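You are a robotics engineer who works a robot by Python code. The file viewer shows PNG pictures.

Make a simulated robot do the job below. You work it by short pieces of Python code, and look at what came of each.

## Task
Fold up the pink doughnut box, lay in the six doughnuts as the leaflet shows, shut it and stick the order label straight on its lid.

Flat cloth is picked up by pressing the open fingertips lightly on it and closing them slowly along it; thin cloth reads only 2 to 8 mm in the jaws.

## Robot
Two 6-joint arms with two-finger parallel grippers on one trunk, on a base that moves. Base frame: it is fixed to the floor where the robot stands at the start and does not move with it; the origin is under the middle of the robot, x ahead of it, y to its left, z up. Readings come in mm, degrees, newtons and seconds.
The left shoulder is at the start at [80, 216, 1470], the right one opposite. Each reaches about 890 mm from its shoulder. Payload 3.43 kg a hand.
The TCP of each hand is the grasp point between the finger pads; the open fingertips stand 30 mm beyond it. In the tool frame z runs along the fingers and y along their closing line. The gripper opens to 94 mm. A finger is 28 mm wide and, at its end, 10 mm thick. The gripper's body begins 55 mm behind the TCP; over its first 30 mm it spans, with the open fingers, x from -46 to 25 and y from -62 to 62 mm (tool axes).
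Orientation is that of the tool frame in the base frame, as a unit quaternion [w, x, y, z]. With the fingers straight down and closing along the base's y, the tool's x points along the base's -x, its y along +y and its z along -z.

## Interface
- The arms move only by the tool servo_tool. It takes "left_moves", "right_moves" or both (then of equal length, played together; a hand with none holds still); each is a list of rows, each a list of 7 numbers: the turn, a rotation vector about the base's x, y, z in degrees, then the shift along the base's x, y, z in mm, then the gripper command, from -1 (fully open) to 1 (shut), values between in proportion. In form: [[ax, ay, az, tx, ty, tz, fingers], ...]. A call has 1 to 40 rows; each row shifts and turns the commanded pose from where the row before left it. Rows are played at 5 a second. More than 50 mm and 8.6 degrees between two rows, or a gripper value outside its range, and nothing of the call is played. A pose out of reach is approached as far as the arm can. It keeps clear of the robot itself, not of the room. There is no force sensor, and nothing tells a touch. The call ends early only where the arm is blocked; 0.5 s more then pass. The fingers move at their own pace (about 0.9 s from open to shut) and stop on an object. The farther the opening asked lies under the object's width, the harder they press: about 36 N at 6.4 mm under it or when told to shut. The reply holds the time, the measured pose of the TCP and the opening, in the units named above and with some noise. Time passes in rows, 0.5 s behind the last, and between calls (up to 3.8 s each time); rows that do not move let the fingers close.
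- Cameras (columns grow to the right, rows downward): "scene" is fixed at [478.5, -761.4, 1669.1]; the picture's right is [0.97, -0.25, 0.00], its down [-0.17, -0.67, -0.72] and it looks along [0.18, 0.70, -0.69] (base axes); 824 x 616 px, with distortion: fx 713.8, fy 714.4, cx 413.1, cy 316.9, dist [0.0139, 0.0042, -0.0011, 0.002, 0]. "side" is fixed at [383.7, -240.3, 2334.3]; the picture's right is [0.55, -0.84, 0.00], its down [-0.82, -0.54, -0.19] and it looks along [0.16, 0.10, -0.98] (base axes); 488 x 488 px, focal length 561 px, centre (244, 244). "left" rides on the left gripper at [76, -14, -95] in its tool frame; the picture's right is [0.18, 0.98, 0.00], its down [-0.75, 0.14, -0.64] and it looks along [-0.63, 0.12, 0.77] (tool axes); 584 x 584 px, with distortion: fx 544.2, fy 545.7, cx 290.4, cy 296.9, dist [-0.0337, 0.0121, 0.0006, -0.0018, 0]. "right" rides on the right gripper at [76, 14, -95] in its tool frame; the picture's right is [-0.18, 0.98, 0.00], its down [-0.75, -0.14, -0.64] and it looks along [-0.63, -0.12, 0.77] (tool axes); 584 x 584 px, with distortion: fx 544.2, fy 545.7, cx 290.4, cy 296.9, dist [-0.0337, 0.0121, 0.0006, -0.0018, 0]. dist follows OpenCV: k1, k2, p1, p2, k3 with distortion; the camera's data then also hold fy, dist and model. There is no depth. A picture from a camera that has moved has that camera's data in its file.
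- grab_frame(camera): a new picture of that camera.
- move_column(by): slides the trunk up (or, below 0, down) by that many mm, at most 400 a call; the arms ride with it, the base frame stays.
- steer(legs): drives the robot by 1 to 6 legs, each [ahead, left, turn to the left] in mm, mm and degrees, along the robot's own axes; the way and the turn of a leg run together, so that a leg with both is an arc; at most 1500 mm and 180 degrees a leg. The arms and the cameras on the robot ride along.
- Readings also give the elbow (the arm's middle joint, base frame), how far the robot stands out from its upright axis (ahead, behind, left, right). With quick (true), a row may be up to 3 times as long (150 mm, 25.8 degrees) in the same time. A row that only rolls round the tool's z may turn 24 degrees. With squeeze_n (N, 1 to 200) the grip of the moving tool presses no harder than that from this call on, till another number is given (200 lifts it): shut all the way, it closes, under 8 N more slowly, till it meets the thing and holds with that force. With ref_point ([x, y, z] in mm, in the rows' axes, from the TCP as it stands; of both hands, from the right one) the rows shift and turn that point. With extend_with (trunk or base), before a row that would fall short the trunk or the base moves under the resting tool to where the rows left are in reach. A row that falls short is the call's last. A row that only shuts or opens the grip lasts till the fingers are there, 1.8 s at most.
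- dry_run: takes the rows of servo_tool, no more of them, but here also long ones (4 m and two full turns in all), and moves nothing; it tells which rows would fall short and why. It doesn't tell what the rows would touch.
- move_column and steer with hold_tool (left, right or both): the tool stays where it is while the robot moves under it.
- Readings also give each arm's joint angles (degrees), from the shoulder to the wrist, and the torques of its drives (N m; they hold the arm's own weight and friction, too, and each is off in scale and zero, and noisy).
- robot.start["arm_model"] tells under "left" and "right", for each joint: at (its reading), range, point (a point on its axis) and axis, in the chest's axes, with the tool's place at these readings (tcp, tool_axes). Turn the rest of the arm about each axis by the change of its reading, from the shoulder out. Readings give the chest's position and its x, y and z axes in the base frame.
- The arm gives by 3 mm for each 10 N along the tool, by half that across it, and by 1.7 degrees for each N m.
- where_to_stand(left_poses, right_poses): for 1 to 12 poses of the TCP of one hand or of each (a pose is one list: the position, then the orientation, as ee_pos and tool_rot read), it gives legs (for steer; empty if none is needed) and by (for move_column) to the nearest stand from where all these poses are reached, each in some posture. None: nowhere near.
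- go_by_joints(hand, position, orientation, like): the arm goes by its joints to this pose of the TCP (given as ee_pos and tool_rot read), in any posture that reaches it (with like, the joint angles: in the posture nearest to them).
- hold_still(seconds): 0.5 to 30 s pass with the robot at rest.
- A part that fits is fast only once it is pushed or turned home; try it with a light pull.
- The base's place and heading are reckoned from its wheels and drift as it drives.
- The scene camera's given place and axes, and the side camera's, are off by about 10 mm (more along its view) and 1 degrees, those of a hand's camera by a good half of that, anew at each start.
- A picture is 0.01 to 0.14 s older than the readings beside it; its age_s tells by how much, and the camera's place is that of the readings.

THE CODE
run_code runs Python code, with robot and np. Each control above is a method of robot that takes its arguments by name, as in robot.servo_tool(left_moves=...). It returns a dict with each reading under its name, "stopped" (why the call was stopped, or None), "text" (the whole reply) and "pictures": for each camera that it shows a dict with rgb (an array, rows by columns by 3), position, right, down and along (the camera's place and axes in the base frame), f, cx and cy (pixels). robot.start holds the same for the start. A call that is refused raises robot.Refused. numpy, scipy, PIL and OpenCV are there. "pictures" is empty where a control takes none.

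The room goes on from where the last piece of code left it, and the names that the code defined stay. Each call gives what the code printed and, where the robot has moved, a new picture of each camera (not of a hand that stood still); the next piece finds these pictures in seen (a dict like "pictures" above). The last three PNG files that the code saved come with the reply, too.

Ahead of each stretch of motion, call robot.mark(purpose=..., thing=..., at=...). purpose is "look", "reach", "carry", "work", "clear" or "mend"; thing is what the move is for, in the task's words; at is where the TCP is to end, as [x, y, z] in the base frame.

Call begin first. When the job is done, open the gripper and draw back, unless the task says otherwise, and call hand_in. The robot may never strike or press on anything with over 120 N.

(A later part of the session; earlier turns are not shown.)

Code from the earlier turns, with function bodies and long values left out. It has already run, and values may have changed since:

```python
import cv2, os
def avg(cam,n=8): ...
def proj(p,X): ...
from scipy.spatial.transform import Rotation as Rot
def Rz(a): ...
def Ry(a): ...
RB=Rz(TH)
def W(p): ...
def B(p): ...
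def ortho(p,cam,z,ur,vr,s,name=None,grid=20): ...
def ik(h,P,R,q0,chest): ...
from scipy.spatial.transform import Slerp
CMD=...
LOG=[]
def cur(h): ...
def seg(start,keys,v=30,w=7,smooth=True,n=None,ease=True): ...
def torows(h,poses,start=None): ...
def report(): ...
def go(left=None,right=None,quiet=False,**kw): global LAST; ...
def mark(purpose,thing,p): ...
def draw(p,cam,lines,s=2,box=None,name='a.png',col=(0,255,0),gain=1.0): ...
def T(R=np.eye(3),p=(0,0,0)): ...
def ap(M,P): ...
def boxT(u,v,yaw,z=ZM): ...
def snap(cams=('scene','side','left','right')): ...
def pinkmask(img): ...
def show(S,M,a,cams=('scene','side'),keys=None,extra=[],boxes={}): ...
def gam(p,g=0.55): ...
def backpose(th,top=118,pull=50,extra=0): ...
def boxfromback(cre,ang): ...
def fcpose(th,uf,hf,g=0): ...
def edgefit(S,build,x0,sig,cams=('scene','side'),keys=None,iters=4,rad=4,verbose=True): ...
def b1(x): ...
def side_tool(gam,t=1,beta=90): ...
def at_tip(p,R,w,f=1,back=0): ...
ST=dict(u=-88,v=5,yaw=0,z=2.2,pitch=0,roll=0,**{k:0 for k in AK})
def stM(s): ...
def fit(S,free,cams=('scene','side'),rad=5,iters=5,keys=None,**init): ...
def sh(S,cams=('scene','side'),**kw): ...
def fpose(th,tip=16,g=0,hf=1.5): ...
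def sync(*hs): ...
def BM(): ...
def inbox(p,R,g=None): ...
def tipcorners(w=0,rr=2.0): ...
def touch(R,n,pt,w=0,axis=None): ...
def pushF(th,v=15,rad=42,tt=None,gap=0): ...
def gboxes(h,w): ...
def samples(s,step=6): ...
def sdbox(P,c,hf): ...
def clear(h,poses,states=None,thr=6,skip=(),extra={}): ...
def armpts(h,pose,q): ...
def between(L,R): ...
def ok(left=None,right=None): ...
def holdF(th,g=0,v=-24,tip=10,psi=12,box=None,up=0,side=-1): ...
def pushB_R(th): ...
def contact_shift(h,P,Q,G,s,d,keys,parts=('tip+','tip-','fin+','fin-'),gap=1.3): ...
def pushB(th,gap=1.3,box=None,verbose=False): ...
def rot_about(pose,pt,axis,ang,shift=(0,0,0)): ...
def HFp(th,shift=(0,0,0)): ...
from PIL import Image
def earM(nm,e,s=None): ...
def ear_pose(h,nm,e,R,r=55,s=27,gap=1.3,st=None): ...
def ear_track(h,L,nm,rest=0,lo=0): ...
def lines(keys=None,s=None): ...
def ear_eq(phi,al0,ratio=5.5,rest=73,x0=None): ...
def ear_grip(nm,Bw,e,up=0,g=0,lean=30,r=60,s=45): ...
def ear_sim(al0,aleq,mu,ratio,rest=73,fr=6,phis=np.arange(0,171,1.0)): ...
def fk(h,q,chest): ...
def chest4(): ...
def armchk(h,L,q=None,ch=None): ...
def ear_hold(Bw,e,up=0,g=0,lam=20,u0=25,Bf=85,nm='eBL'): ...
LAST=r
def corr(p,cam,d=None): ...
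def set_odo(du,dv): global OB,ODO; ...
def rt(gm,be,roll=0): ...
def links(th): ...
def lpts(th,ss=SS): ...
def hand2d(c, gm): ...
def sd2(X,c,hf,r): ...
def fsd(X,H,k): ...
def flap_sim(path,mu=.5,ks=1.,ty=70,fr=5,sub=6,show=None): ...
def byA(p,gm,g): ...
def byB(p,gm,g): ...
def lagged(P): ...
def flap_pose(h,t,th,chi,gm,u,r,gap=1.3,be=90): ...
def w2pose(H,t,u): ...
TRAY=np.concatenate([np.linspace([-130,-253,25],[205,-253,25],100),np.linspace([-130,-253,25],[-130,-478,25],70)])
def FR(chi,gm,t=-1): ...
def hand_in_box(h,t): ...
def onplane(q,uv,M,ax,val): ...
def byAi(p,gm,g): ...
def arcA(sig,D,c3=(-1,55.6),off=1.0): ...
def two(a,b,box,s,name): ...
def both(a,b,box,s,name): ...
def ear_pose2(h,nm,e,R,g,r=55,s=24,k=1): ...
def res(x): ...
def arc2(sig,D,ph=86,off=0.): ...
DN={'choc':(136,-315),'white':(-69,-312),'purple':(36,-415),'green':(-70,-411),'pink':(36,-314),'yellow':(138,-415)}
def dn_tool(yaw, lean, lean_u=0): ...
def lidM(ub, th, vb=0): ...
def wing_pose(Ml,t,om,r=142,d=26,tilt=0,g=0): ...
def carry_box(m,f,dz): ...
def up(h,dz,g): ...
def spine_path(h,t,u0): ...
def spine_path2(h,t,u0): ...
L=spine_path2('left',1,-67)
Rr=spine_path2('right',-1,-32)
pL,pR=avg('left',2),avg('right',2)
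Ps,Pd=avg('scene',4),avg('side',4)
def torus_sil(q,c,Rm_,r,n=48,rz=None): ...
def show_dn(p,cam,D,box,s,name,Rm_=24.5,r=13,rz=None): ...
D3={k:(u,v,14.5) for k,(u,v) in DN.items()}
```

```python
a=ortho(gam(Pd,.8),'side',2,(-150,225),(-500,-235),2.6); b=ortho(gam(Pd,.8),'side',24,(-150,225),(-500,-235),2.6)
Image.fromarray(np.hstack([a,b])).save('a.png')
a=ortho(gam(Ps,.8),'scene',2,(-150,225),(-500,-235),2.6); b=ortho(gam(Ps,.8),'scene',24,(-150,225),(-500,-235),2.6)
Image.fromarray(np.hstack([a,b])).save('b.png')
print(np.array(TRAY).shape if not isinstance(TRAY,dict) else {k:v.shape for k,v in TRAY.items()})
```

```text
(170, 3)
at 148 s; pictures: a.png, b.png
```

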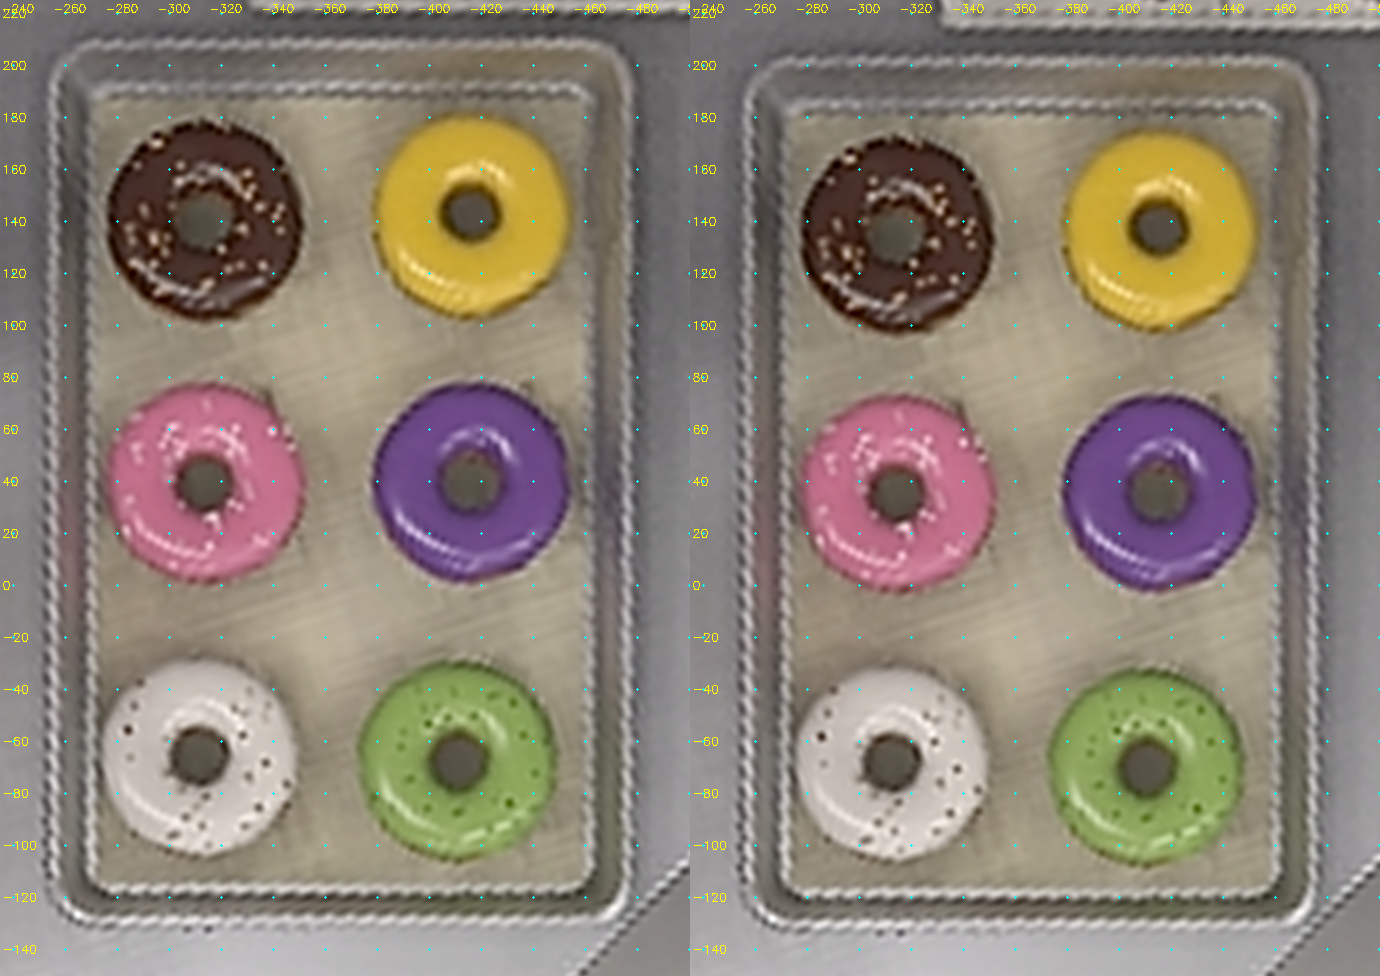

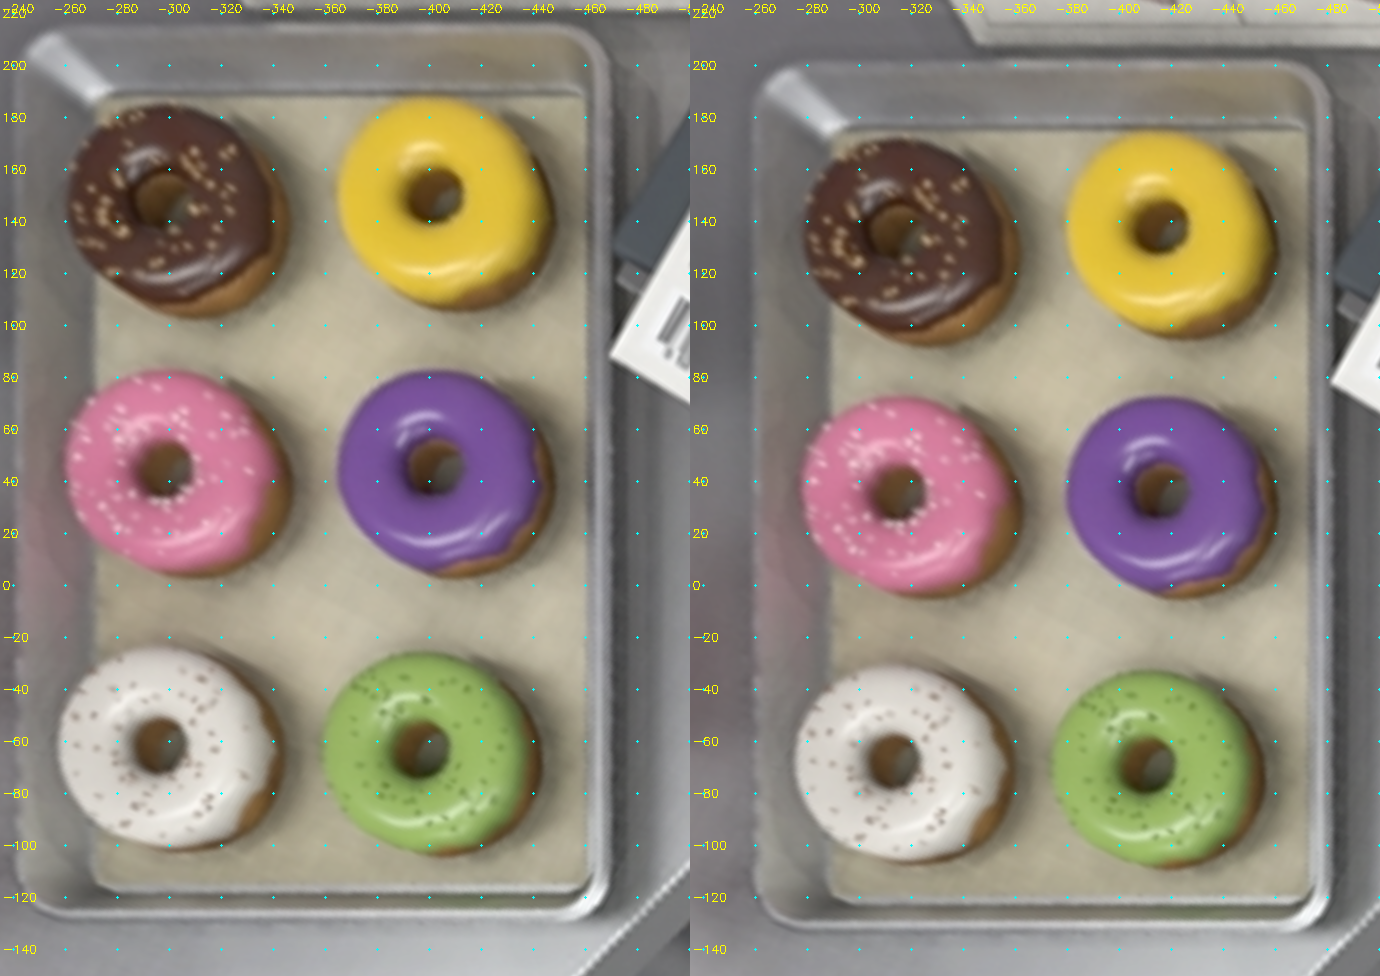

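```python
DN={'choc':(137,-314),'white':(-67.5,-312),'purple':(36.7,-415.3),'yellow':(139,-415),'pink':(36.5,-314),'green':(-69,-410.7)}
SLOT={'choc':(41,-78),'white':(41,0),'purple':(41,78),'yellow':(-37,75),'pink':(-37,-2.5),'green':(-37,-80)}
ORDER=['choc','white','purple','yellow','pink','green']
ZE=16.
def tor_pts(c,n=60):
    a=np.linspace(0,2*np.pi,n,endpoint=False); b=np.radians(np.arange(-45,120,15)); A_,B_=np.meshgrid(a,b)
    return np.c_[((24.5+13.3*np.cos(B_))*np.cos(A_)).ravel(),((24.5+13.3*np.cos(B_))*np.sin(A_)).ravel(),(14.5*np.sin(B_)).ravel()]+c
def rect_pts(u0,u1,v0,v1,z,st=2.):
    us=np.arange(u0,u1+.1,st); vs=np.arange(v0,v1+.1,st)
    return np.r_[np.c_[us,us*0+v0,us*0+z],np.c_[us,us*0+v1,us*0+z],np.c_[vs*0+u0,vs,vs*0+z],np.c_[vs*0+u1,vs,vs*0+z]]
TRP=np.concatenate([rect_pts(-117-9*f,190+10*f,-461-11*f,-270+11*f,2+19*f) for f in np.linspace(0,1,8)])
def box_pts():
    P=np.concatenate([rect_pts(-87.7-z*np.tan(np.radians(90-ST['F'])),87.7+z*np.tan(np.radians(90-ST['B'])),-127.2 if z<20 else -128,127.2 if z<20 else 128,z) for z in np.linspace(3,56.5,19)])
    lid=np.array([[91.5+ (z-54)*np.tan(np.radians(5)),v,z] for z in np.arange(57,280,5.) for v in np.arange(-170,171,5.)])
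    return ap(BM(),np.r_[P,lid])
def dn_pose(c,yaw,lx,ly,xo,g,e=8.5):
    R=dn_tool(yaw,lx,ly); return (np.array(c,float)-R@np.array([xo,0,30-e]),R,g)
def hand_clear(h,pose,X,parts=None):
    P,Q,G=pose; Y=(X-P)@Q; Y=Y[np.linalg.norm(Y,axis=1)<260]
    if not len(Y): return 99
    d=[]
    for n,(c,hf) in gboxes(h,G).items():
        if parts and n not in parts: continue
        c=np.array(c,float); hf=np.array(hf,float); d.append((sdbox(Y,c,hf-2)-2).min())
    return min(d)
def low_z(pose):
    P,Q,G=pose; return min((P+Q@np.array([x,y,30.]))[2] for x in(-13,13) for y in(-G/2-9,G/2+9))
def slotB(k,dz=1.2,off=(0,0)): return ap(BM(),[SLOT[k][0]+off[0],SLOT[k][1]+off[1],ZE+dz])
BP=box_pts()
def pick_env(k): return np.concatenate([TRP]+[tor_pts([*DN[j],ZE]) for j in ORDER[ORDER.index(k)+1:]])
def place_env(k): return np.concatenate([BP]+[tor_pts(slotB(j)) for j in ORDER[:ORDER.index(k)]])
import itertools
for k in ORDER:
    E1,E2=pick_env(k),place_env(k); c1=np.array([*DN[k],ZE]); c2=slotB(k)
    E1=E1[np.linalg.norm((E1-c1)[:,:2],axis=1)<85]; E2=E2[np.linalg.norm((E2-c2)[:,:2],axis=1)<130]
    res_=[]
    for lx,ly,xo in itertools.product((-5,0,5),(-10,0,10,18),(-4,0,4)):
        if lx and abs(ly)>10: continue
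        ys=np.arange(-70,71,5)
        a=np.array([hand_clear('right',dn_pose(c1,y,lx,ly,xo,86),E1,('tip+','tip-','fin+','fin-')) for y in ys])
        b=np.array([hand_clear('right',dn_pose(c2,y,lx,ly,xo,80),E2,('tip+','tip-','fin+','fin-','body','aux')) for y in ys])
        for sg in(-1,1):
            m=ys*sg>0; i=np.argmax(np.where(m,a,-99)); j=np.argmax(np.where(m,b,-99))
            res_.append((round(float(b[j]),1),round(float(a[i]),1),int(ys[i]),int(ys[j]),lx,ly,xo))
    res_.sort(key=lambda r:-min(r[0],r[1]+.5))
    print(k,'(place clr, pick clr, pick yaw, place yaw, lx, ly, xo)'); print('  ',res_[:6]); print('   ly18',[r for r in res_ if r[5]==18][:4]); print('   plain',[r for r in res_ if r[4:]==(0,0,0)])
```

```text
choc (place clr, pick clr, pick yaw, place yaw, lx, ly, xo)
   [(4.8, 4.2, -60, -45, 0, 18, -4), (4.2, 4.8, -55, -45, -5, 10, -4), (3.7, 5.6, -60, -45, 0, 10, -4), (3.4, 4.3, -60, -40, 5, 10, -4), (2.1, 6.2, -55, -45, 0, 18, 0), (1.6, 5.9, -60, -45, 0, 0, -4)]
   ly18 [(4.8, 4.2, -60, -45, 0, 18, -4), (2.1, 6.2, -55, -45, 0, 18, 0), (0.0, 6.5, -50, -45, 0, 18, 4), (-2.9, 5.1, 55, 50, 0, 18, 4)]
   plain [(-0.9, 5.5, -55, -45, 0, 0, 0), (-1.1, 5.5, 55, 45, 0, 0, 0)]
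white (place clr, pick clr, pick yaw, place yaw, lx, ly, xo)
   [(2.4, 2.5, -50, -45, -5, 10, 0), (2.3, 2.4, 45, 50, 0, 18, -4), (2.1, 2.0, -55, -45, 0, 18, 0), (2.1, 3.1, 50, 45, 0, 18, 0), (1.8, 1.3, 60, 40, 5, 10, 4), (1.6, 3.3, 55, 40, 0, 18, 4)]
   ly18 [(2.3, 2.4, 45, 50, 0, 18, -4), (2.1, 2.0, -55, -45, 0, 18, 0), (2.1, 3.1, 50, 45, 0, 18, 0), (1.6, 3.3, 55, 40, 0, 18, 4)]
   plain [(0.7, 2.0, 55, 40, 0, 0, 0), (0.5, 2.1, -55, -40, 0, 0, 0)]
purple (place clr, pick clr, pick yaw, place yaw, lx, ly, xo)
   [(2.3, 7.2, 60, 50, 0, 18, -4), (2.1, 10.7, 60, 45, 0, 18, 0), (2.1, 7.4, 60, 50, 5, 10, -4), (1.6, 10.3, 60, 45, 5, 10, 0), (1.0, 10.7, 65, 45, 0, 10, 0), (0.8, 8.5, 65, 50, 0, 10, -4)]
   ly18 [(2.3, 7.2, 60, 50, 0, 18, -4), (2.1, 10.7, 60, 45, 0, 18, 0), (-0.2, 11.0, 55, 45, 0, 18, 4), (-2.8, 9.4, -65, -50, 0, 18, 4)]
   plain [(-0.9, 11.2, -65, -45, 0, 0, 0), (-1.1, 11.3, 65, 45, 0, 0, 0)]
yellow (place clr, pick clr, pick yaw, place yaw, lx, ly, xo)
   [(4.0, 5.1, -55, -40, -5, -10, 0), (4.5, 3.5, 50, 45, -5, 0, 0), (4.0, 3.8, 50, 40, -5, 10, 0), (3.9, 3.8, 55, 45, -5, -10, -4), (4.0, 3.3, 55, 35, -5, 10, -4), (4.5, 3.1, 55, 40, -5, 0, -4)]
   ly18 [(0.6, 6.0, 45, 40, 0, 18, 4), (-0.1, 5.3, 50, 35, 0, 18, 0), (-0.3, 4.7, 60, 25, 0, 18, -4), (-2.3, 4.6, -50, -45, 0, 18, 4)]
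   plain [(3.2, 5.4, 50, 45, 0, 0, 0), (2.6, 5.4, -50, -45, 0, 0, 0)]
pink (place clr, pick clr, pick yaw, place yaw, lx, ly, xo)
   [(4.1, 20.7, 70, 40, -5, -10, -4), (3.9, 17.2, 70, 45, -5, -10, 0), (3.6, 20.4, 70, 40, -5, 0, -4), (3.6, 17.1, 70, 45, -5, 0, 0), (3.3, 19.1, 70, 40, 0, -10, -4), (3.2, 15.4, 70, 45, 0, -10, 0)]
   ly18 [(0.8, 19.9, -70, -40, 0, 18, 4), (-1.5, 13.4, 70, 45, 0, 18, 4), (-1.8, 16.1, -70, -40, 0, 18, 0), (-2.0, 15.9, 70, 40, 0, 18, 0)]
   plain [(3.2, 15.0, 70, 45, 0, 0, 0), (3.0, 15.0, -70, -45, 0, 0, 0)]
green (place clr, pick clr, pick yaw, place yaw, lx, ly, xo)
   [(1.8, 5.9, 35, 45, 5, -10, 0), (1.5, 7.6, -40, -45, 5, 10, 0), (1.0, 7.1, -35, -50, 5, -10, -4), (0.9, 5.4, 40, 50, 0, -10, 0), (0.7, 5.0, 40, 50, 0, 0, 0), (0.3, 3.6, 40, 50, 0, -10, -4)]
   ly18 [(-1.5, 6.2, -45, -45, 0, 18, 4), (-2.1, 6.1, -40, -40, 0, 18, 0), (-3.7, 7.6, 45, 55, 0, 18, 4), (-4.1, 5.9, -35, -40, 0, 18, -4)]
   plain [(0.7, 5.0, 40, 50, 0, 0, 0), (-0.8, 5.0, -40, -50, 0, 0, 0)]
at 148 s; pictures: none, as the robot has not moved
```

```python
SLOT={'choc':(41,-78),'white':(41,-.5),'purple':(41,77),'yellow':(-37,74),'pink':(-37,-3),'green':(-37,-80)}
GR={'choc':(-55,-45,0,18,-3),'white':(-55,-45,0,16,0),'purple':(55,47,0,18,-2),'yellow':(-50,40,0,18,3),'pink':(55,45,-3,0,0),'green':(42,45,4,-8,0)}
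INS={'choc':(-6,5),'white':(-6,4),'purple':(-7,-2.5),'yellow':(3,-7),'pink':(3,-4),'green':(2.5,3)}
def lift(p,dz,g=None,d=(0,0)): return (p[0]+[d[0],d[1],dz],p[1],p[2] if g is None else g)
def pickP(k,g=86): y1,y2,lx,ly,xo=GR[k]; return dn_pose([*DN[k],ZE],y1,lx,ly,xo,g)
def placeP(k,g=0): y1,y2,lx,ly,xo=GR[k]; return dn_pose(slotB(k),y2,lx,ly,xo,g)
def mixR(a,b,f): return Slerp([0,1],Rot.from_matrix([a,b]))(f).as_matrix()
def carry_keys(k):
    a,b=pickP(k,0),placeP(k); io=np.array(INS[k],float)
    K=[lift(a,28)]
    mid=np.array([min(b[0][0]-12,(a[0][0]+b[0][0])/2),-215,b[0][2]+76]); 
    f=np.linalg.norm((mid-a[0])[:2]); f/=f+np.linalg.norm((b[0]-mid)[:2])
    K.append((a[0]*.62+mid*.38+[0,0,38],mixR(a[1],b[1],f*.3),0)); K.append((mid,mixR(a[1],b[1],f),0))
    K.append(lift(b,68,d=io+[-2,-8])); K.append(lift(b,42,d=io)); K.append(lift(b,17,d=io*.9)); K.append(lift(b,3,d=io*.15)); K.append(b)
    return a,K
for cz in(1410,1390,1370,1500):
    ch=[-67,10,cz,15.3]; o=[]
    for k in ORDER:
        a,K=carry_keys(k); r=armchk('right',[a]+K,ch=ch); o.append('%s m%.0f el%.0f e%.0f q4 %.0f'%(k,r[:,0].min(),r[:,1].min(),r[:,2].max(),r[:,5].min()))
    print(cz,o)
for k in ORDER:
    a,K=carry_keys(k); L=seg(a,K,v=12,w=3,ease=False); E=np.concatenate([pick_env(k),place_env(k)])
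    d=[hand_clear('right',(p,R,75.5),E) for p,R,g in L]
    print(k,'pick %.1f'%hand_clear('right',pickP(k),pick_env(k)),'release %.1f'%hand_clear('right',placeP(k,80),place_env(k)),'low',round(low_z(pickP(k)),1),'path',np.round(d).astype(int).tolist())
```

```text
1410 ['choc m10 el293 e2 q4 12', 'white m7 el290 e0 q4 63', 'purple m11 el293 e0 q4 50', 'yellow m10 el249 e12 q4 12', 'pink m-6 el284 e0 q4 52', 'green m-7 el288 e0 q4 80']
1390 ['choc m8 el295 e0 q4 28', 'white m4 el293 e0 q4 66', 'purple m8 el294 e0 q4 55', 'yellow m8 el250 e5 q4 12', 'pink m-9 el286 e0 q4 56', 'green m-10 el290 e0 q4 83']
1370 ['choc m4 el297 e0 q4 36', 'white m1 el296 e0 q4 70', 'purple m5 el296 e0 q4 59', 'yellow m4 el252 e0 q4 18', 'pink m-13 el288 e0 q4 60', 'green m-13 el292 e0 q4 86']
1500 ['choc m-58 el414 e38 q4 -56', 'white m22 el287 e0 q4 38', 'purple m10 el291 e7 q4 12', 'yellow m-80 el385 e48 q4 -78', 'pink m9 el285 e4 q4 12', 'green m8 el288 e0 q4 62']
choc pick 3.7 release 4.2 low 3.0 path [-1, -1, -3, -9, -10, -5, 0, 4, 7, 5, -1, 3, 8, 11, 14, 18, 21, 23, 23, 22, 22, 22, 22, 22, 21, 21, 20, 20, 19, 17, 13, 13, 12, 10, 6]
white pick 1.9 release 2.3 low 4.2 path [11, 16, 24, 31, 38, 45, 52, 58, 58, 58, 51, 45, 38, 30, 26, 25, 28, 32, 28, 24, 25, 27, 26, 25, 23, 22, 21, 19, 17, 15, 13, 11, 10, 8, 3]
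purple pick 6.1 release 1.6 low 3.3 path [15, 20, 29, 36, 41, 41, 42, 44, 46, 48, 46, 44, 44, 46, 49, 49, 48, 50, 52, 51, 42, 36, 28, 22, 21, 21, 21, 21, 21, 21, 21, 21, 21, 21, 21, 21, 20, 20, 20, 20, 19, 19, 19, 17, 13, 12, 5, 2, 2]
yellow pick 5.0 release -0.2 low 4.8 path [14, 21, 31, 41, 49, 56, 63, 64, 57, 51, 47, 44, 43, 44, 45, 46, 49, 53, 57, 58, 60, 62, 66, 70, 66, 58, 49, 40, 32, 27, 26, 27, 33, 40, 39, 33, 27, 25, 26, 32, 35, 34, 33, 33, 32, 31, 30, 29, 28, 27, 22, 15, 13, 9, 6, 1]
pink pick 7.3 release 3.2 low 4.8 path [16, 22, 29, 35, 40, 45, 50, 54, 56, 58, 58, 58, 59, 59, 60, 53, 45, 38, 32, 30, 30, 30, 30, 26, 25, 24, 24, 28, 29, 28, 28, 27, 27, 19, 15, 14, 10, 6, 4]
green pick 4.7 release 1.1 low 2.2 path [13, 18, 26, 32, 38, 42, 46, 49, 52, 54, 55, 54, 54, 56, 59, 62, 66, 59, 49, 40, 31, 25, 23, 24, 26, 26, 25, 25, 24, 23, 16, 9, 7, 5, 2, 3]
at 148 s; pictures: none, as the robot has not moved
```

```python
def arm_clear(h,pose,X,ch,q0=None):
    q,e,m=ik(h,W(pose[0]),RB@pose[1],np.array(LAST[h+'_joint angles'] if q0 is None else q0),np.array(ch,float)); pts=fk(h,q,ch)[2]
    el,wr=B(pts[2]),B(pts[-1]) if False else pose[0]-205*pose[1][:,2]
    A=np.linspace(el,wr,25); return (np.linalg.norm(X[:,None]-A[None],axis=2).min()-48)
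LIDP=BP[BP[:,2]>57]
for cz in(1375,):
  ch=[-67,10,cz,15.3]
  for y,ly,xo in[(-55,18,-3),(-45,18,-5),(-40,15,-6),(-50,12,-4),(-60,12,-3),(55,18,-3),(50,18,-3),(50,22,0),(45,18,0)]:
    P=dn_pose([*DN['choc'],ZE],y,0,ly,xo,86); r=armchk('right',[P],ch=ch)[0]
    print(y,ly,xo,'tray %.1f'%hand_clear('right',P,np.r_[TRP,tor_pts([*DN['pink'],ZE]),tor_pts([*DN['yellow'],ZE])]),'lid',[round(hand_clear('right',lift(P,dz),BP)) for dz in(0,25,50,80)],'arm %.0f'%arm_clear('right',P,LIDP,ch),'err %.1f q4 %.0f'%(r[2],r[5]),'low %.1f'%low_z(P))
```

```text
-55 18 -3 tray 3.7 lid [-1, -2, -3, -3] arm 16 err 0.0 q4 34 low 3.0
-45 18 -5 tray -1.8 lid [4, 5, 6, 8] arm 24 err 0.0 q4 41 low 2.4
-40 15 -6 tray -3.1 lid [16, 17, 18, 20] arm 34 err 0.0 q4 40 low 2.9
-50 12 -4 tray 0.6 lid [7, 6, 4, 3] arm 35 err 0.0 q4 26 low 4.2
-60 12 -3 tray 5.8 lid [10, 9, 8, 6] arm 31 err 1.4 q4 12 low 4.4
55 18 -3 tray 7.6 lid [96, 93, 93, 92] arm 127 err 2.5 q4 12 low 3.0
50 18 -3 tray 6.1 lid [94, 91, 90, 89] arm 124 err 0.0 q4 21 low 3.0
50 22 0 tray 5.0 lid [93, 90, 90, 89] arm 134 err 0.0 q4 26 low 3.2
45 18 0 tray 2.7 lid [91, 89, 88, 87] arm 119 err 0.0 q4 28 low 3.9
at 148 s; pictures: none, as the robot has not moved
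```

```python
GR={'choc':(49,-45,0,19,-2.5),'white':(50,46,0,18,0),'purple':(53,47,0,18,-2),'yellow':(-48,38,0,20,3),'pink':(50,45,-3,0,0),'green':(42,45,3,-4,0)}
PIT={'choc':5,'white':10,'purple':6,'yellow':6,'pink':5,'green':7}
def carry_keys(k):
    a,b=pickP(k,0),placeP(k); io=np.array(INS[k],float); pt=PIT[k]
    K=[lift(a,26)]; K[0]=(K[0][0],Ry(-pt*.3)@K[0][1],0)
    mid=np.array([min(b[0][0]-12,(a[0][0]+b[0][0])/2),-215,b[0][2]+74]); 
    if k=='choc': mid[0]=-15
    f=np.linalg.norm((mid-a[0])[:2]); f/=f+np.linalg.norm((b[0]-mid)[:2])
    K.append((a[0]*.6+mid*.4+[0,0,34],Ry(-pt)@mixR(a[1],b[1],f*.4),0)); K.append((mid,Ry(-pt)@mixR(a[1],b[1],f),0))
    p=lift(b,64,d=io+[-3,-10]); K.append((p[0],Ry(-pt*.5)@p[1],0)); K.append(lift(b,40,d=io)); K.append(lift(b,17,d=io*.9)); K.append(lift(b,3,d=io*.15)); K.append(b)
    return a,K
def dn_in(pose,k):
    y1,y2,lx,ly,xo=GR[k]; Rl=dn_tool(0,lx,ly); return (tor_pts([0,0,0],24)@Rl)@pose[1].T+pose[0]+pose[1]@np.array([xo,0,21.5])
for k in ORDER:
    ch=[-67,10,1372 if k in ORDER[:4] else 1475,15.3]
    a,K=carry_keys(k); r=armchk('right',[a]+K,ch=ch); print(k,'margins',r[:,0].round(),'err',r[:,2].max().round(1),'q4',r[0,5].round())
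    L=seg(a,K,v=20,w=5,ease=False); E=np.concatenate([pick_env(k),place_env(k)])
    d=[hand_clear('right',(p,R,75.5),E) for p,R,g in L]
    from scipy.spatial import cKDTree
    tr=cKDTree(E); d2=[tr.query(dn_in(p,k))[0].min() for p in L]
    print('   pick %.1f'%hand_clear('right',pickP(k),pick_env(k)),'release %.1f'%hand_clear('right',placeP(k,80),place_env(k)),'low',round(low_z(pickP(k)),1),'arm',round(min(arm_clear('right',p,LIDP[::3],ch) for p in L[::3])))
    print('   hand',np.round(d).astype(int).tolist()); print('   dn  ',np.round(d2).astype(int).tolist())
```

```text
choc margins [24. 35. 23. 16.  9. 11. 15. 17. 18.] err 0.0 q4 26.0
   pick 5.5 release 3.8 low 2.9 arm 81
   hand [18, 28, 33, 36, 41, 34, 26, 22, 24, 32, 40, 37, 29, 23, 22, 28, 29, 23, 15, 17, 16, 13, 12, 5]
   dn   [20, 28, 34, 33, 35, 38, 41, 33, 28, 28, 31, 32, 29, 27, 25, 22, 21, 19, 18, 17, 18, 17, 16, 10]
white margins [11.  9. 11. 13. 18. 18. 22. 24. 25.] err 0.0 q4 98.0
   pick 3.1 release 1.7 low 3.9 arm 75
   hand [15, 28, 33, 39, 48, 59, 46, 33, 24, 17, 24, 29, 25, 25, 23, 20, 18, 14, 11, 9, 3]
   dn   [19, 27, 35, 42, 48, 52, 51, 37, 25, 21, 20, 20, 22, 31, 30, 27, 24, 21, 18, 10, 2]
purple margins [22. 18. 12. 10. 19. 22. 25. 28. 29.] err 0.0 q4 59.0
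   pick 4.9 release 1.6 low 3.3 arm 75
   hand [18, 33, 35, 36, 38, 41, 44, 46, 50, 49, 52, 45, 32, 23, 19, 19, 20, 20, 20, 20, 20, 19, 19, 19, 19, 17, 12, 3, 2]
   dn   [22, 32, 28, 30, 34, 38, 43, 45, 47, 50, 43, 34, 28, 24, 22, 22, 22, 26, 26, 26, 26, 26, 26, 25, 25, 23, 16, 5, 2]
yellow margins [26. 39. 24. 14. 16. 18. 22. 24. 25.] err 0.0 q4 28.0
   pick 4.4 release -0.2 low 4.6 arm 102
   hand [17, 33, 46, 58, 60, 49, 43, 42, 43, 45, 50, 56, 59, 64, 67, 54, 40, 27, 23, 29, 41, 31, 23, 26, 35, 33, 32, 30, 28, 26, 23, 13, 8, 1]
   dn   [22, 35, 50, 47, 37, 33, 34, 36, 39, 44, 46, 49, 52, 55, 56, 57, 51, 36, 25, 22, 22, 22, 24, 26, 26, 26, 26, 26, 26, 26, 23, 18, 5, 3]
pink margins [29. 30. 16.  9. 13. 16. 20. 23. 24.] err 0.0 q4 31.0
   pick 4.9 release 3.2 low 4.8 arm 85
   hand [17, 28, 36, 43, 48, 53, 58, 60, 54, 42, 30, 26, 25, 25, 24, 23, 24, 24, 23, 18, 14, 8, 4]
   dn   [20, 28, 34, 40, 45, 49, 51, 54, 56, 46, 32, 24, 22, 21, 21, 24, 25, 26, 26, 23, 19, 6, 1]
green margins [24. 21. 16. 12. 11. 13. 17. 20. 20.] err 0.0 q4 70.0
   pick 4.9 release -0.1 low 3.9 arm 95
   hand [17, 27, 34, 40, 44, 47, 49, 51, 53, 60, 50, 33, 21, 20, 21, 20, 20, 15, 8, 3, 1]
   dn   [22, 32, 38, 43, 47, 50, 52, 53, 53, 55, 57, 42, 28, 21, 19, 18, 16, 15, 13, 5, 1]
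at 148 s; pictures: none, as the robot has not moved
```

```python
def lidM(th,s=None):
    s=s or ST; c,sn=np.cos(np.radians(th)),np.sin(np.radians(th)); M=np.eye(4); M[:3,0]=[-c,0,sn]; M[:3,1]=[0,1,0]; M[:3,2]=[-sn,0,-c]
    M[:3,3]=[89+53*np.cos(np.radians(s['B'])),0,1.4+53*np.sin(np.radians(s['B']))]; return T(Rz(s['yaw']),(s['u'],s['v'],0))@M
wl=wing_pose(lidM(95.4),1,0); print(wl[0],np.round(wl[1],2))
WAIT=(wl[0]+[0,85,-25],wl[1],30)
cl,cr=cur('left'),cur('right')
L=seg(cl,[(cl[0]+[0,4,32],cl[1],0),(np.array([-25,185,160.]),mixR(cl[1],WAIT[1],.45),15),WAIT],v=32,w=8)
a=pickP('choc'); OVER=lift(a,98+40)
Rr=seg(cr,[(cr[0]+[0,-4,32],cr[1],0),(np.array([-12,-250,150.]),mixR(cr[1],a[1],.5),50),OVER],v=32,w=8)
n=max(len(L),len(Rr)); print(len(L),len(Rr))
print(armchk('left',L)[:,:3].T.round(),armchk('right',Rr)[:,:3].T.round(),sep='\n')
print([round(hand_clear('left',p,BP)) for p in L],[round(hand_clear('right',p,BP)) for p in Rr]); print([round(arm_clear('right',p,LIDP[::3],chest4())) for p in Rr],[round(arm_clear('left',p,LIDP[::3],chest4())) for p in L])
print([round(hand_clear('left',lift(WAIT,-dz),BP)) for dz in(0,50,98)],[round(arm_clear('left',lift(WAIT,-dz),LIDP[::3],chest4()-[0,0,dz,0],q0=[0,40,0,60,0,-100,90])) for dz in(0,50,98)])
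between(L,Rr)
```

```text
[ 72.1 132.6 225.6] [[ 0.   1.  -0.1]
 [ 1.  -0.   0. ]
 [ 0.  -0.1 -1. ]]
14 12
[[ 12.   8.   6.   5.   4.   4.   3.   2.   2.   3.   4.   6.   8.   9.]
 [297. 299. 304. 312. 322. 333. 343. 355. 369. 384. 401. 419. 433. 439.]
 [  0.   0.   0.   0.   0.   0.   0.   0.   0.   0.   0.   0.   0.   0.]]
[[ 12.   9.   9.  10.  11.  13.  15.  17.  21.  26.  31.  34.]
 [299. 300. 305. 315. 328. 345. 368. 392. 418. 446. 469. 481.]
 [  0.   0.   0.   0.   0.   0.   0.   0.   0.   0.   0.   0.]]
[3, 25, 41, 56, 58, 52, 47, 40, 33, 26, 21, 19, 19, 19] [2, 25, 44, 62, 62, 61, 61, 62, 66, 73, 82, 87]
[84, 92, 99, 100, 101, 108, 115, 122, 131, 141, 148, 152] [84, 88, 91, 92, 89, 87, 87, 87, 88, 89, 91, 95, 98, 99]
[19, 19, 19] [99, 60, 34]
between hands (91, 0)
at 148 s; pictures: none, as the robot has not moved
```

```python
L=seg(cl,[(cl[0]+[2,4,30],cl[1],0),(np.array([-5,190,150.]),mixR(cl[1],WAIT[1],.45),15),WAIT],v=32,w=8)
Rr=seg(cr,[(cr[0]+[0,-4,32],cr[1],0),(np.array([-12,-250,150.]),mixR(cr[1],a[1],.5),50),OVER],n=len(L))
print(armchk('left',L)[:,0].min(),min(hand_clear('left',p,BP) for p in L[1:]))
mark('reach','chocolate doughnut',a[0])
r=go(left=L,right=Rr)
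def column(by):
    global LAST
    z0=LAST['chest position'][2]; r=robot.move_column(by=by); LAST=r; LOG.append(r)
    for h in('left','right'): CMD[h][0]=CMD[h][0]+[0,0,by]
    report(); return r
if not r['stopped']: column(-98)
S=snap()
D3={k:(u,v,ZE) for k,(u,v) in DN.items()}
show_dn(gam(S['right']),'right',D3,(0,0,584,584),1.8,'c.png',r=13.3,rz=14.5)
fit(S,'u v yaw B lid',keys=['lid','tuck','wR','wL','sR','sL','base','F'])
sh(S)
```

```text
6.250207054121262 18.735547829872104
left at [ 73.  216.3 201.3] err [ 0.9 -1.3  0.7] rot err [-0.   0.1 -0.2] g 30.0 q [1.0, 48.1, 0.0, 54.0, -0.1, -107.5, -91.3] tq [-0.06, 22.38, -1.01, 6.17, -0.08, -0.09, -0.11]
right at [ 130.3 -321.7  172.8] err [-0.5 -0.7 -0.7] rot err [-0.2  0.   0.2] g 88.7 q [13.5, 51.3, 0.0, 40.9, 16.7, -83.6, -63.3] tq [-1.15, 22.22, -0.3, 5.94, 0.5, 0.19, 0.09]
t 152.0 chest [-64.9, 10.1, 1469.0] stopped None
left at [ 73.1 215.4 103.1] err [ 1.  -2.3  0.5] rot err [-0.  -0.1 -0.1] g 30.0 q [1.0, 48.1, 0.0, 54.0, -0.1, -107.4, -91.2] tq [0.05, 22.39, -0.98, 5.89, -0.07, 0.02, -0.14]
right at [ 128.6 -323.    76.3] err [-2.3 -1.9  0.8] rot err [-0.2  0.   0.2] g 85.8 q [13.5, 51.4, 0.0, 40.9, 16.7, -83.5, -63.3] tq [-0.99, 21.98, -0.24, 5.69, 0.46, 0.32, 0.05]
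t 153.7 chest [-65.9, 10.7, 1373.0] stopped None
code135:11: RuntimeWarning: invalid value encountered in cast
  cv2.polylines(im,[np.round(h*8).astype(np.int32)],True,(0,255,255),1,cv2.LINE_AA,3)
fit [-33.4, -18.6, -0.1, 89.7, -5.1] sd [0.2, 0.2, 0.1, 0.4, 0.5] n 312 med 0.18
{'u': -33.4, 'v': -18.6, 'yaw': -0.1, 'B': 89.7, 'lid': -5.1}
at 154 s; pictures: scene, right, left, side, c.png, a.png, b.png
```

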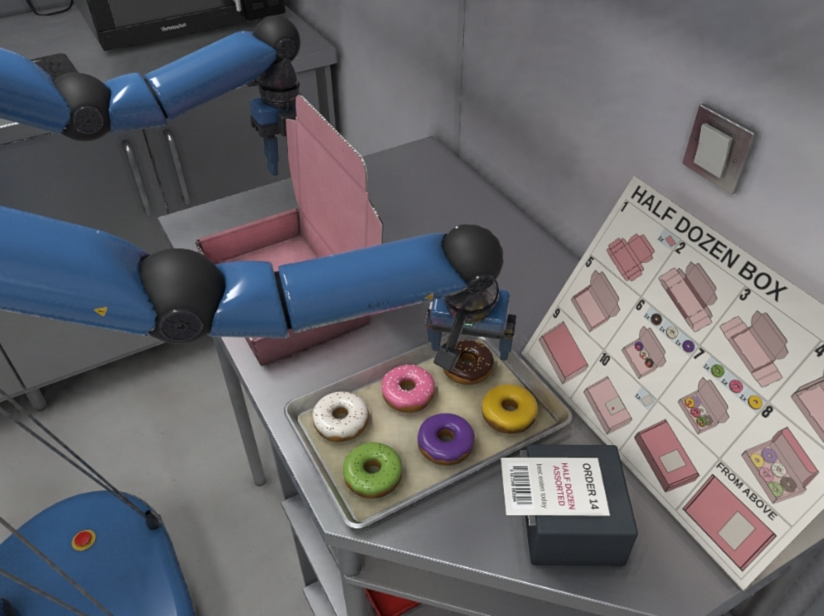

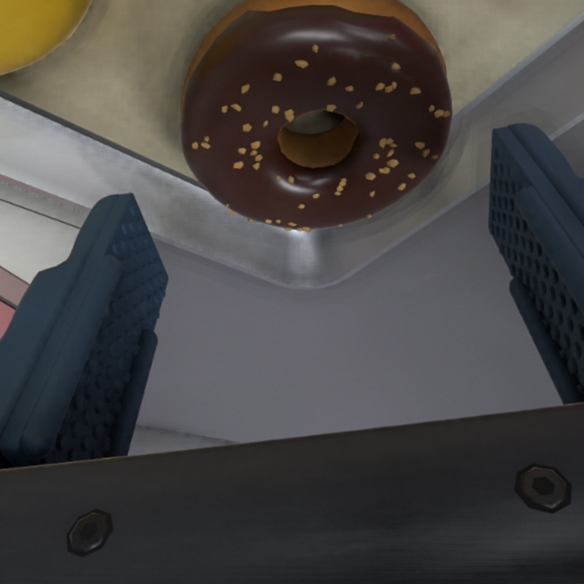

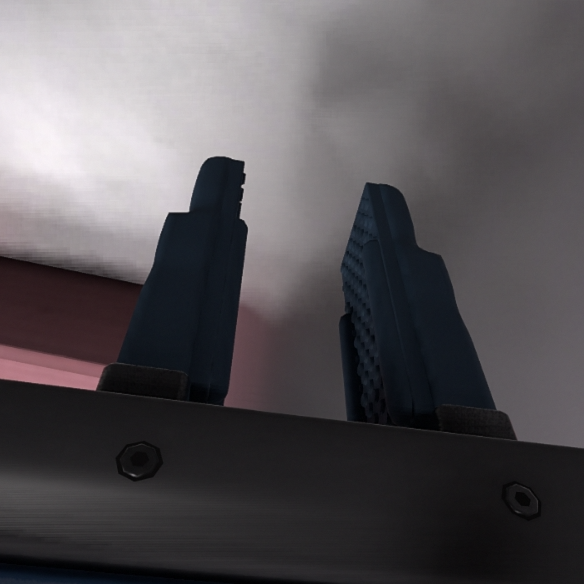

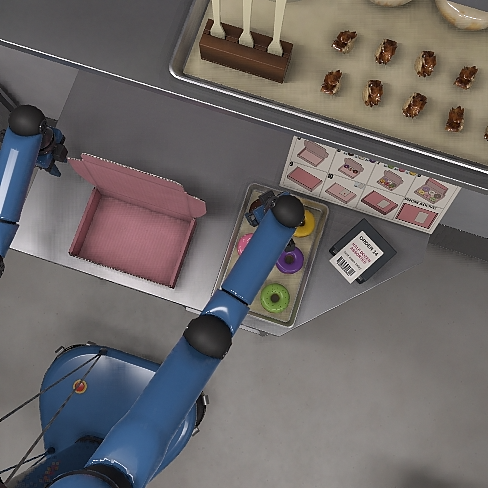

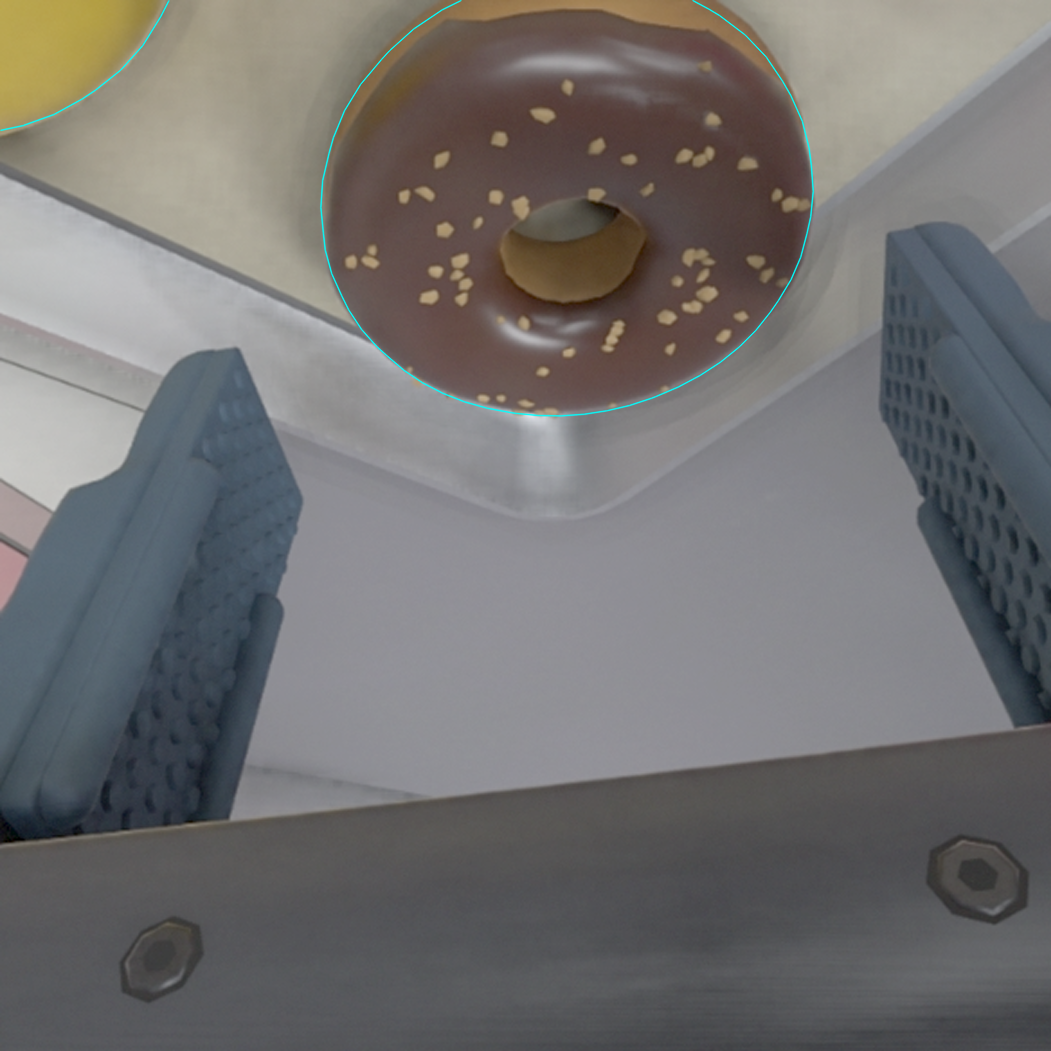

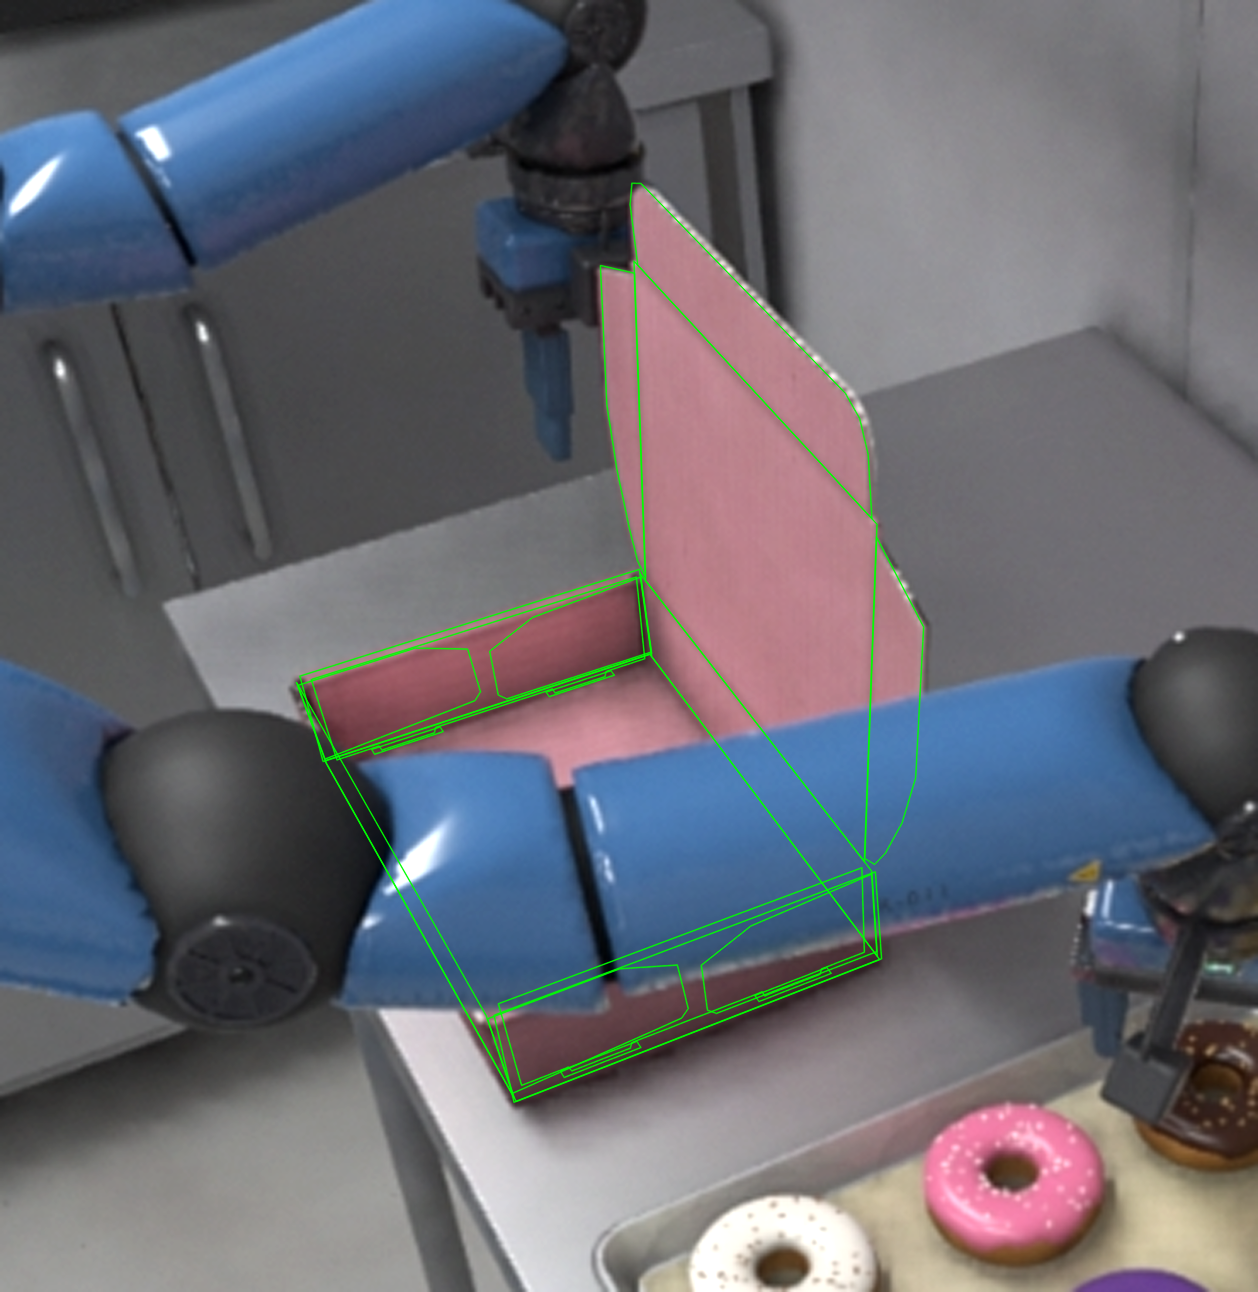

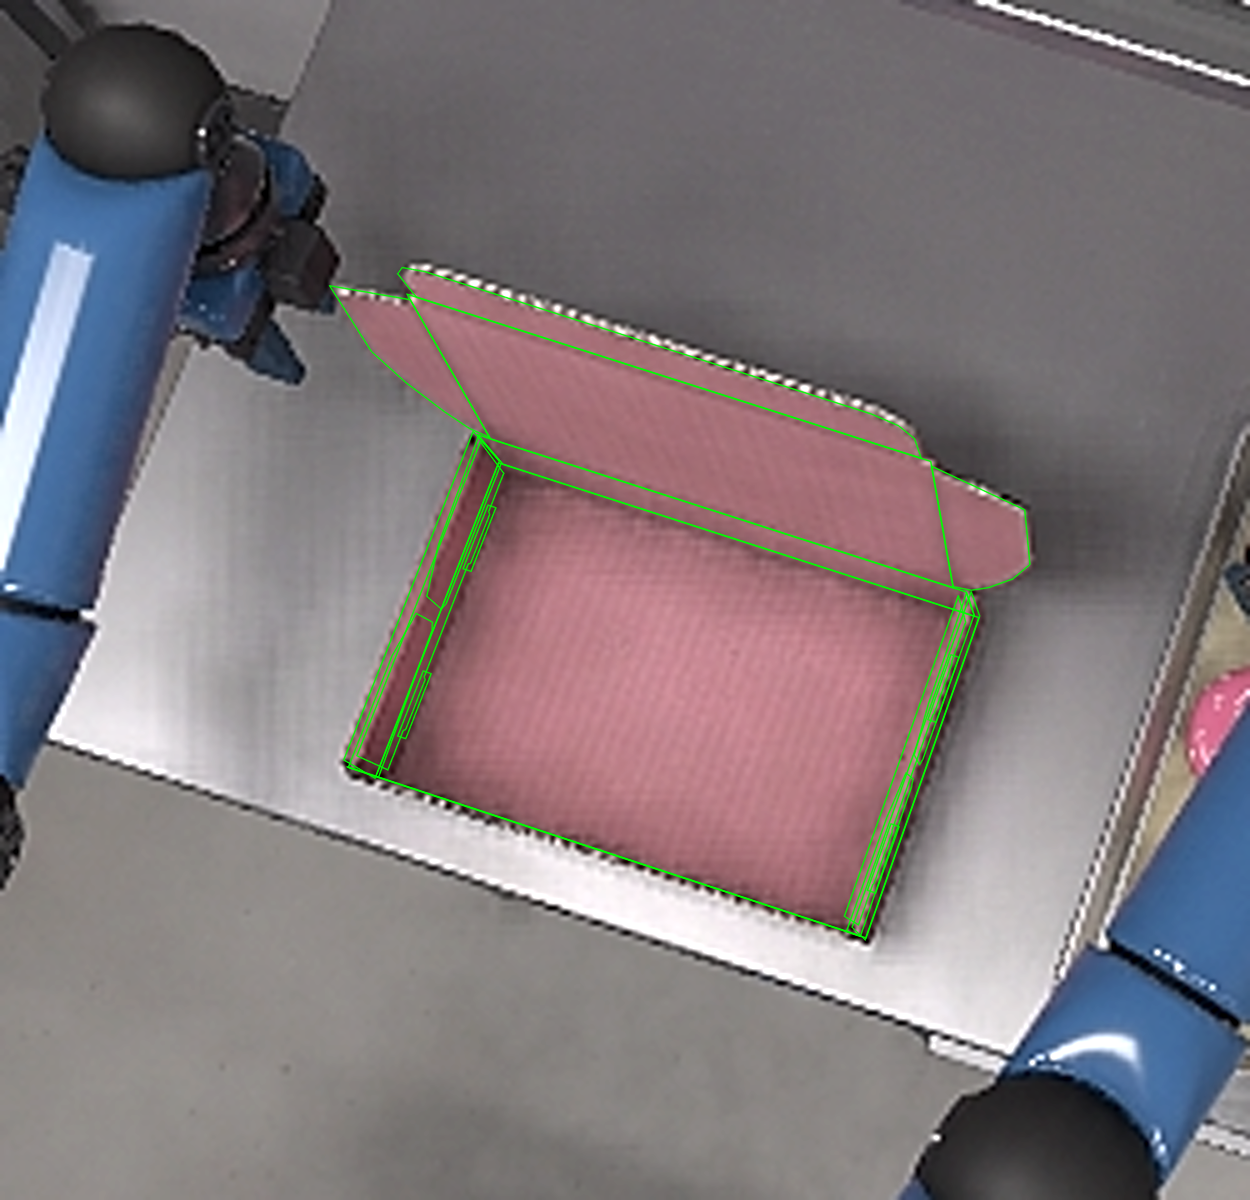

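```python
ST.update(u=-35,B=88,lid=-3.4,F=85); BP=box_pts()
a=lift(pickP('choc'),0,d=(1.2,0.8))
L=seg(cur('right'),[a],v=16,n=4)+[lift(a,0,g=0)]
mark('reach','chocolate doughnut',a[0])
go(right=L,squeeze_n=4)
pr=avg('right',2); show_dn(gam(pr),'right',{'c':(*DN['choc'],ZE)},(0,0,584,584),1.6,'c.png',r=13.3,rz=14.5)
```

```text
left at [ 72.8 215.1 102.7] err [ 0.7 -2.5  0.1] rot err [-0.  -0.1  0. ] g 30.0 q [1.0, 48.1, 0.0, 53.9, -0.1, -107.4, -91.2] tq [-0.04, 22.92, -1.05, 6.05, -0.07, -0.08, -0.13]
right at [ 132.  -321.9   34.9] err [-0.1 -1.6 -0.6] rot err [-0.3  0.2  0.1] g 73.9 q [13.3, 55.3, 0.0, 25.6, 17.3, -72.8, -66.4] tq [-1.08, 21.84, -0.19, 5.74, 0.36, 0.23, 0.14]
t 156.5 chest [-66.0, 10.9, 1373.0] stopped None
at 157 s; pictures: scene, right, side, c.png
```

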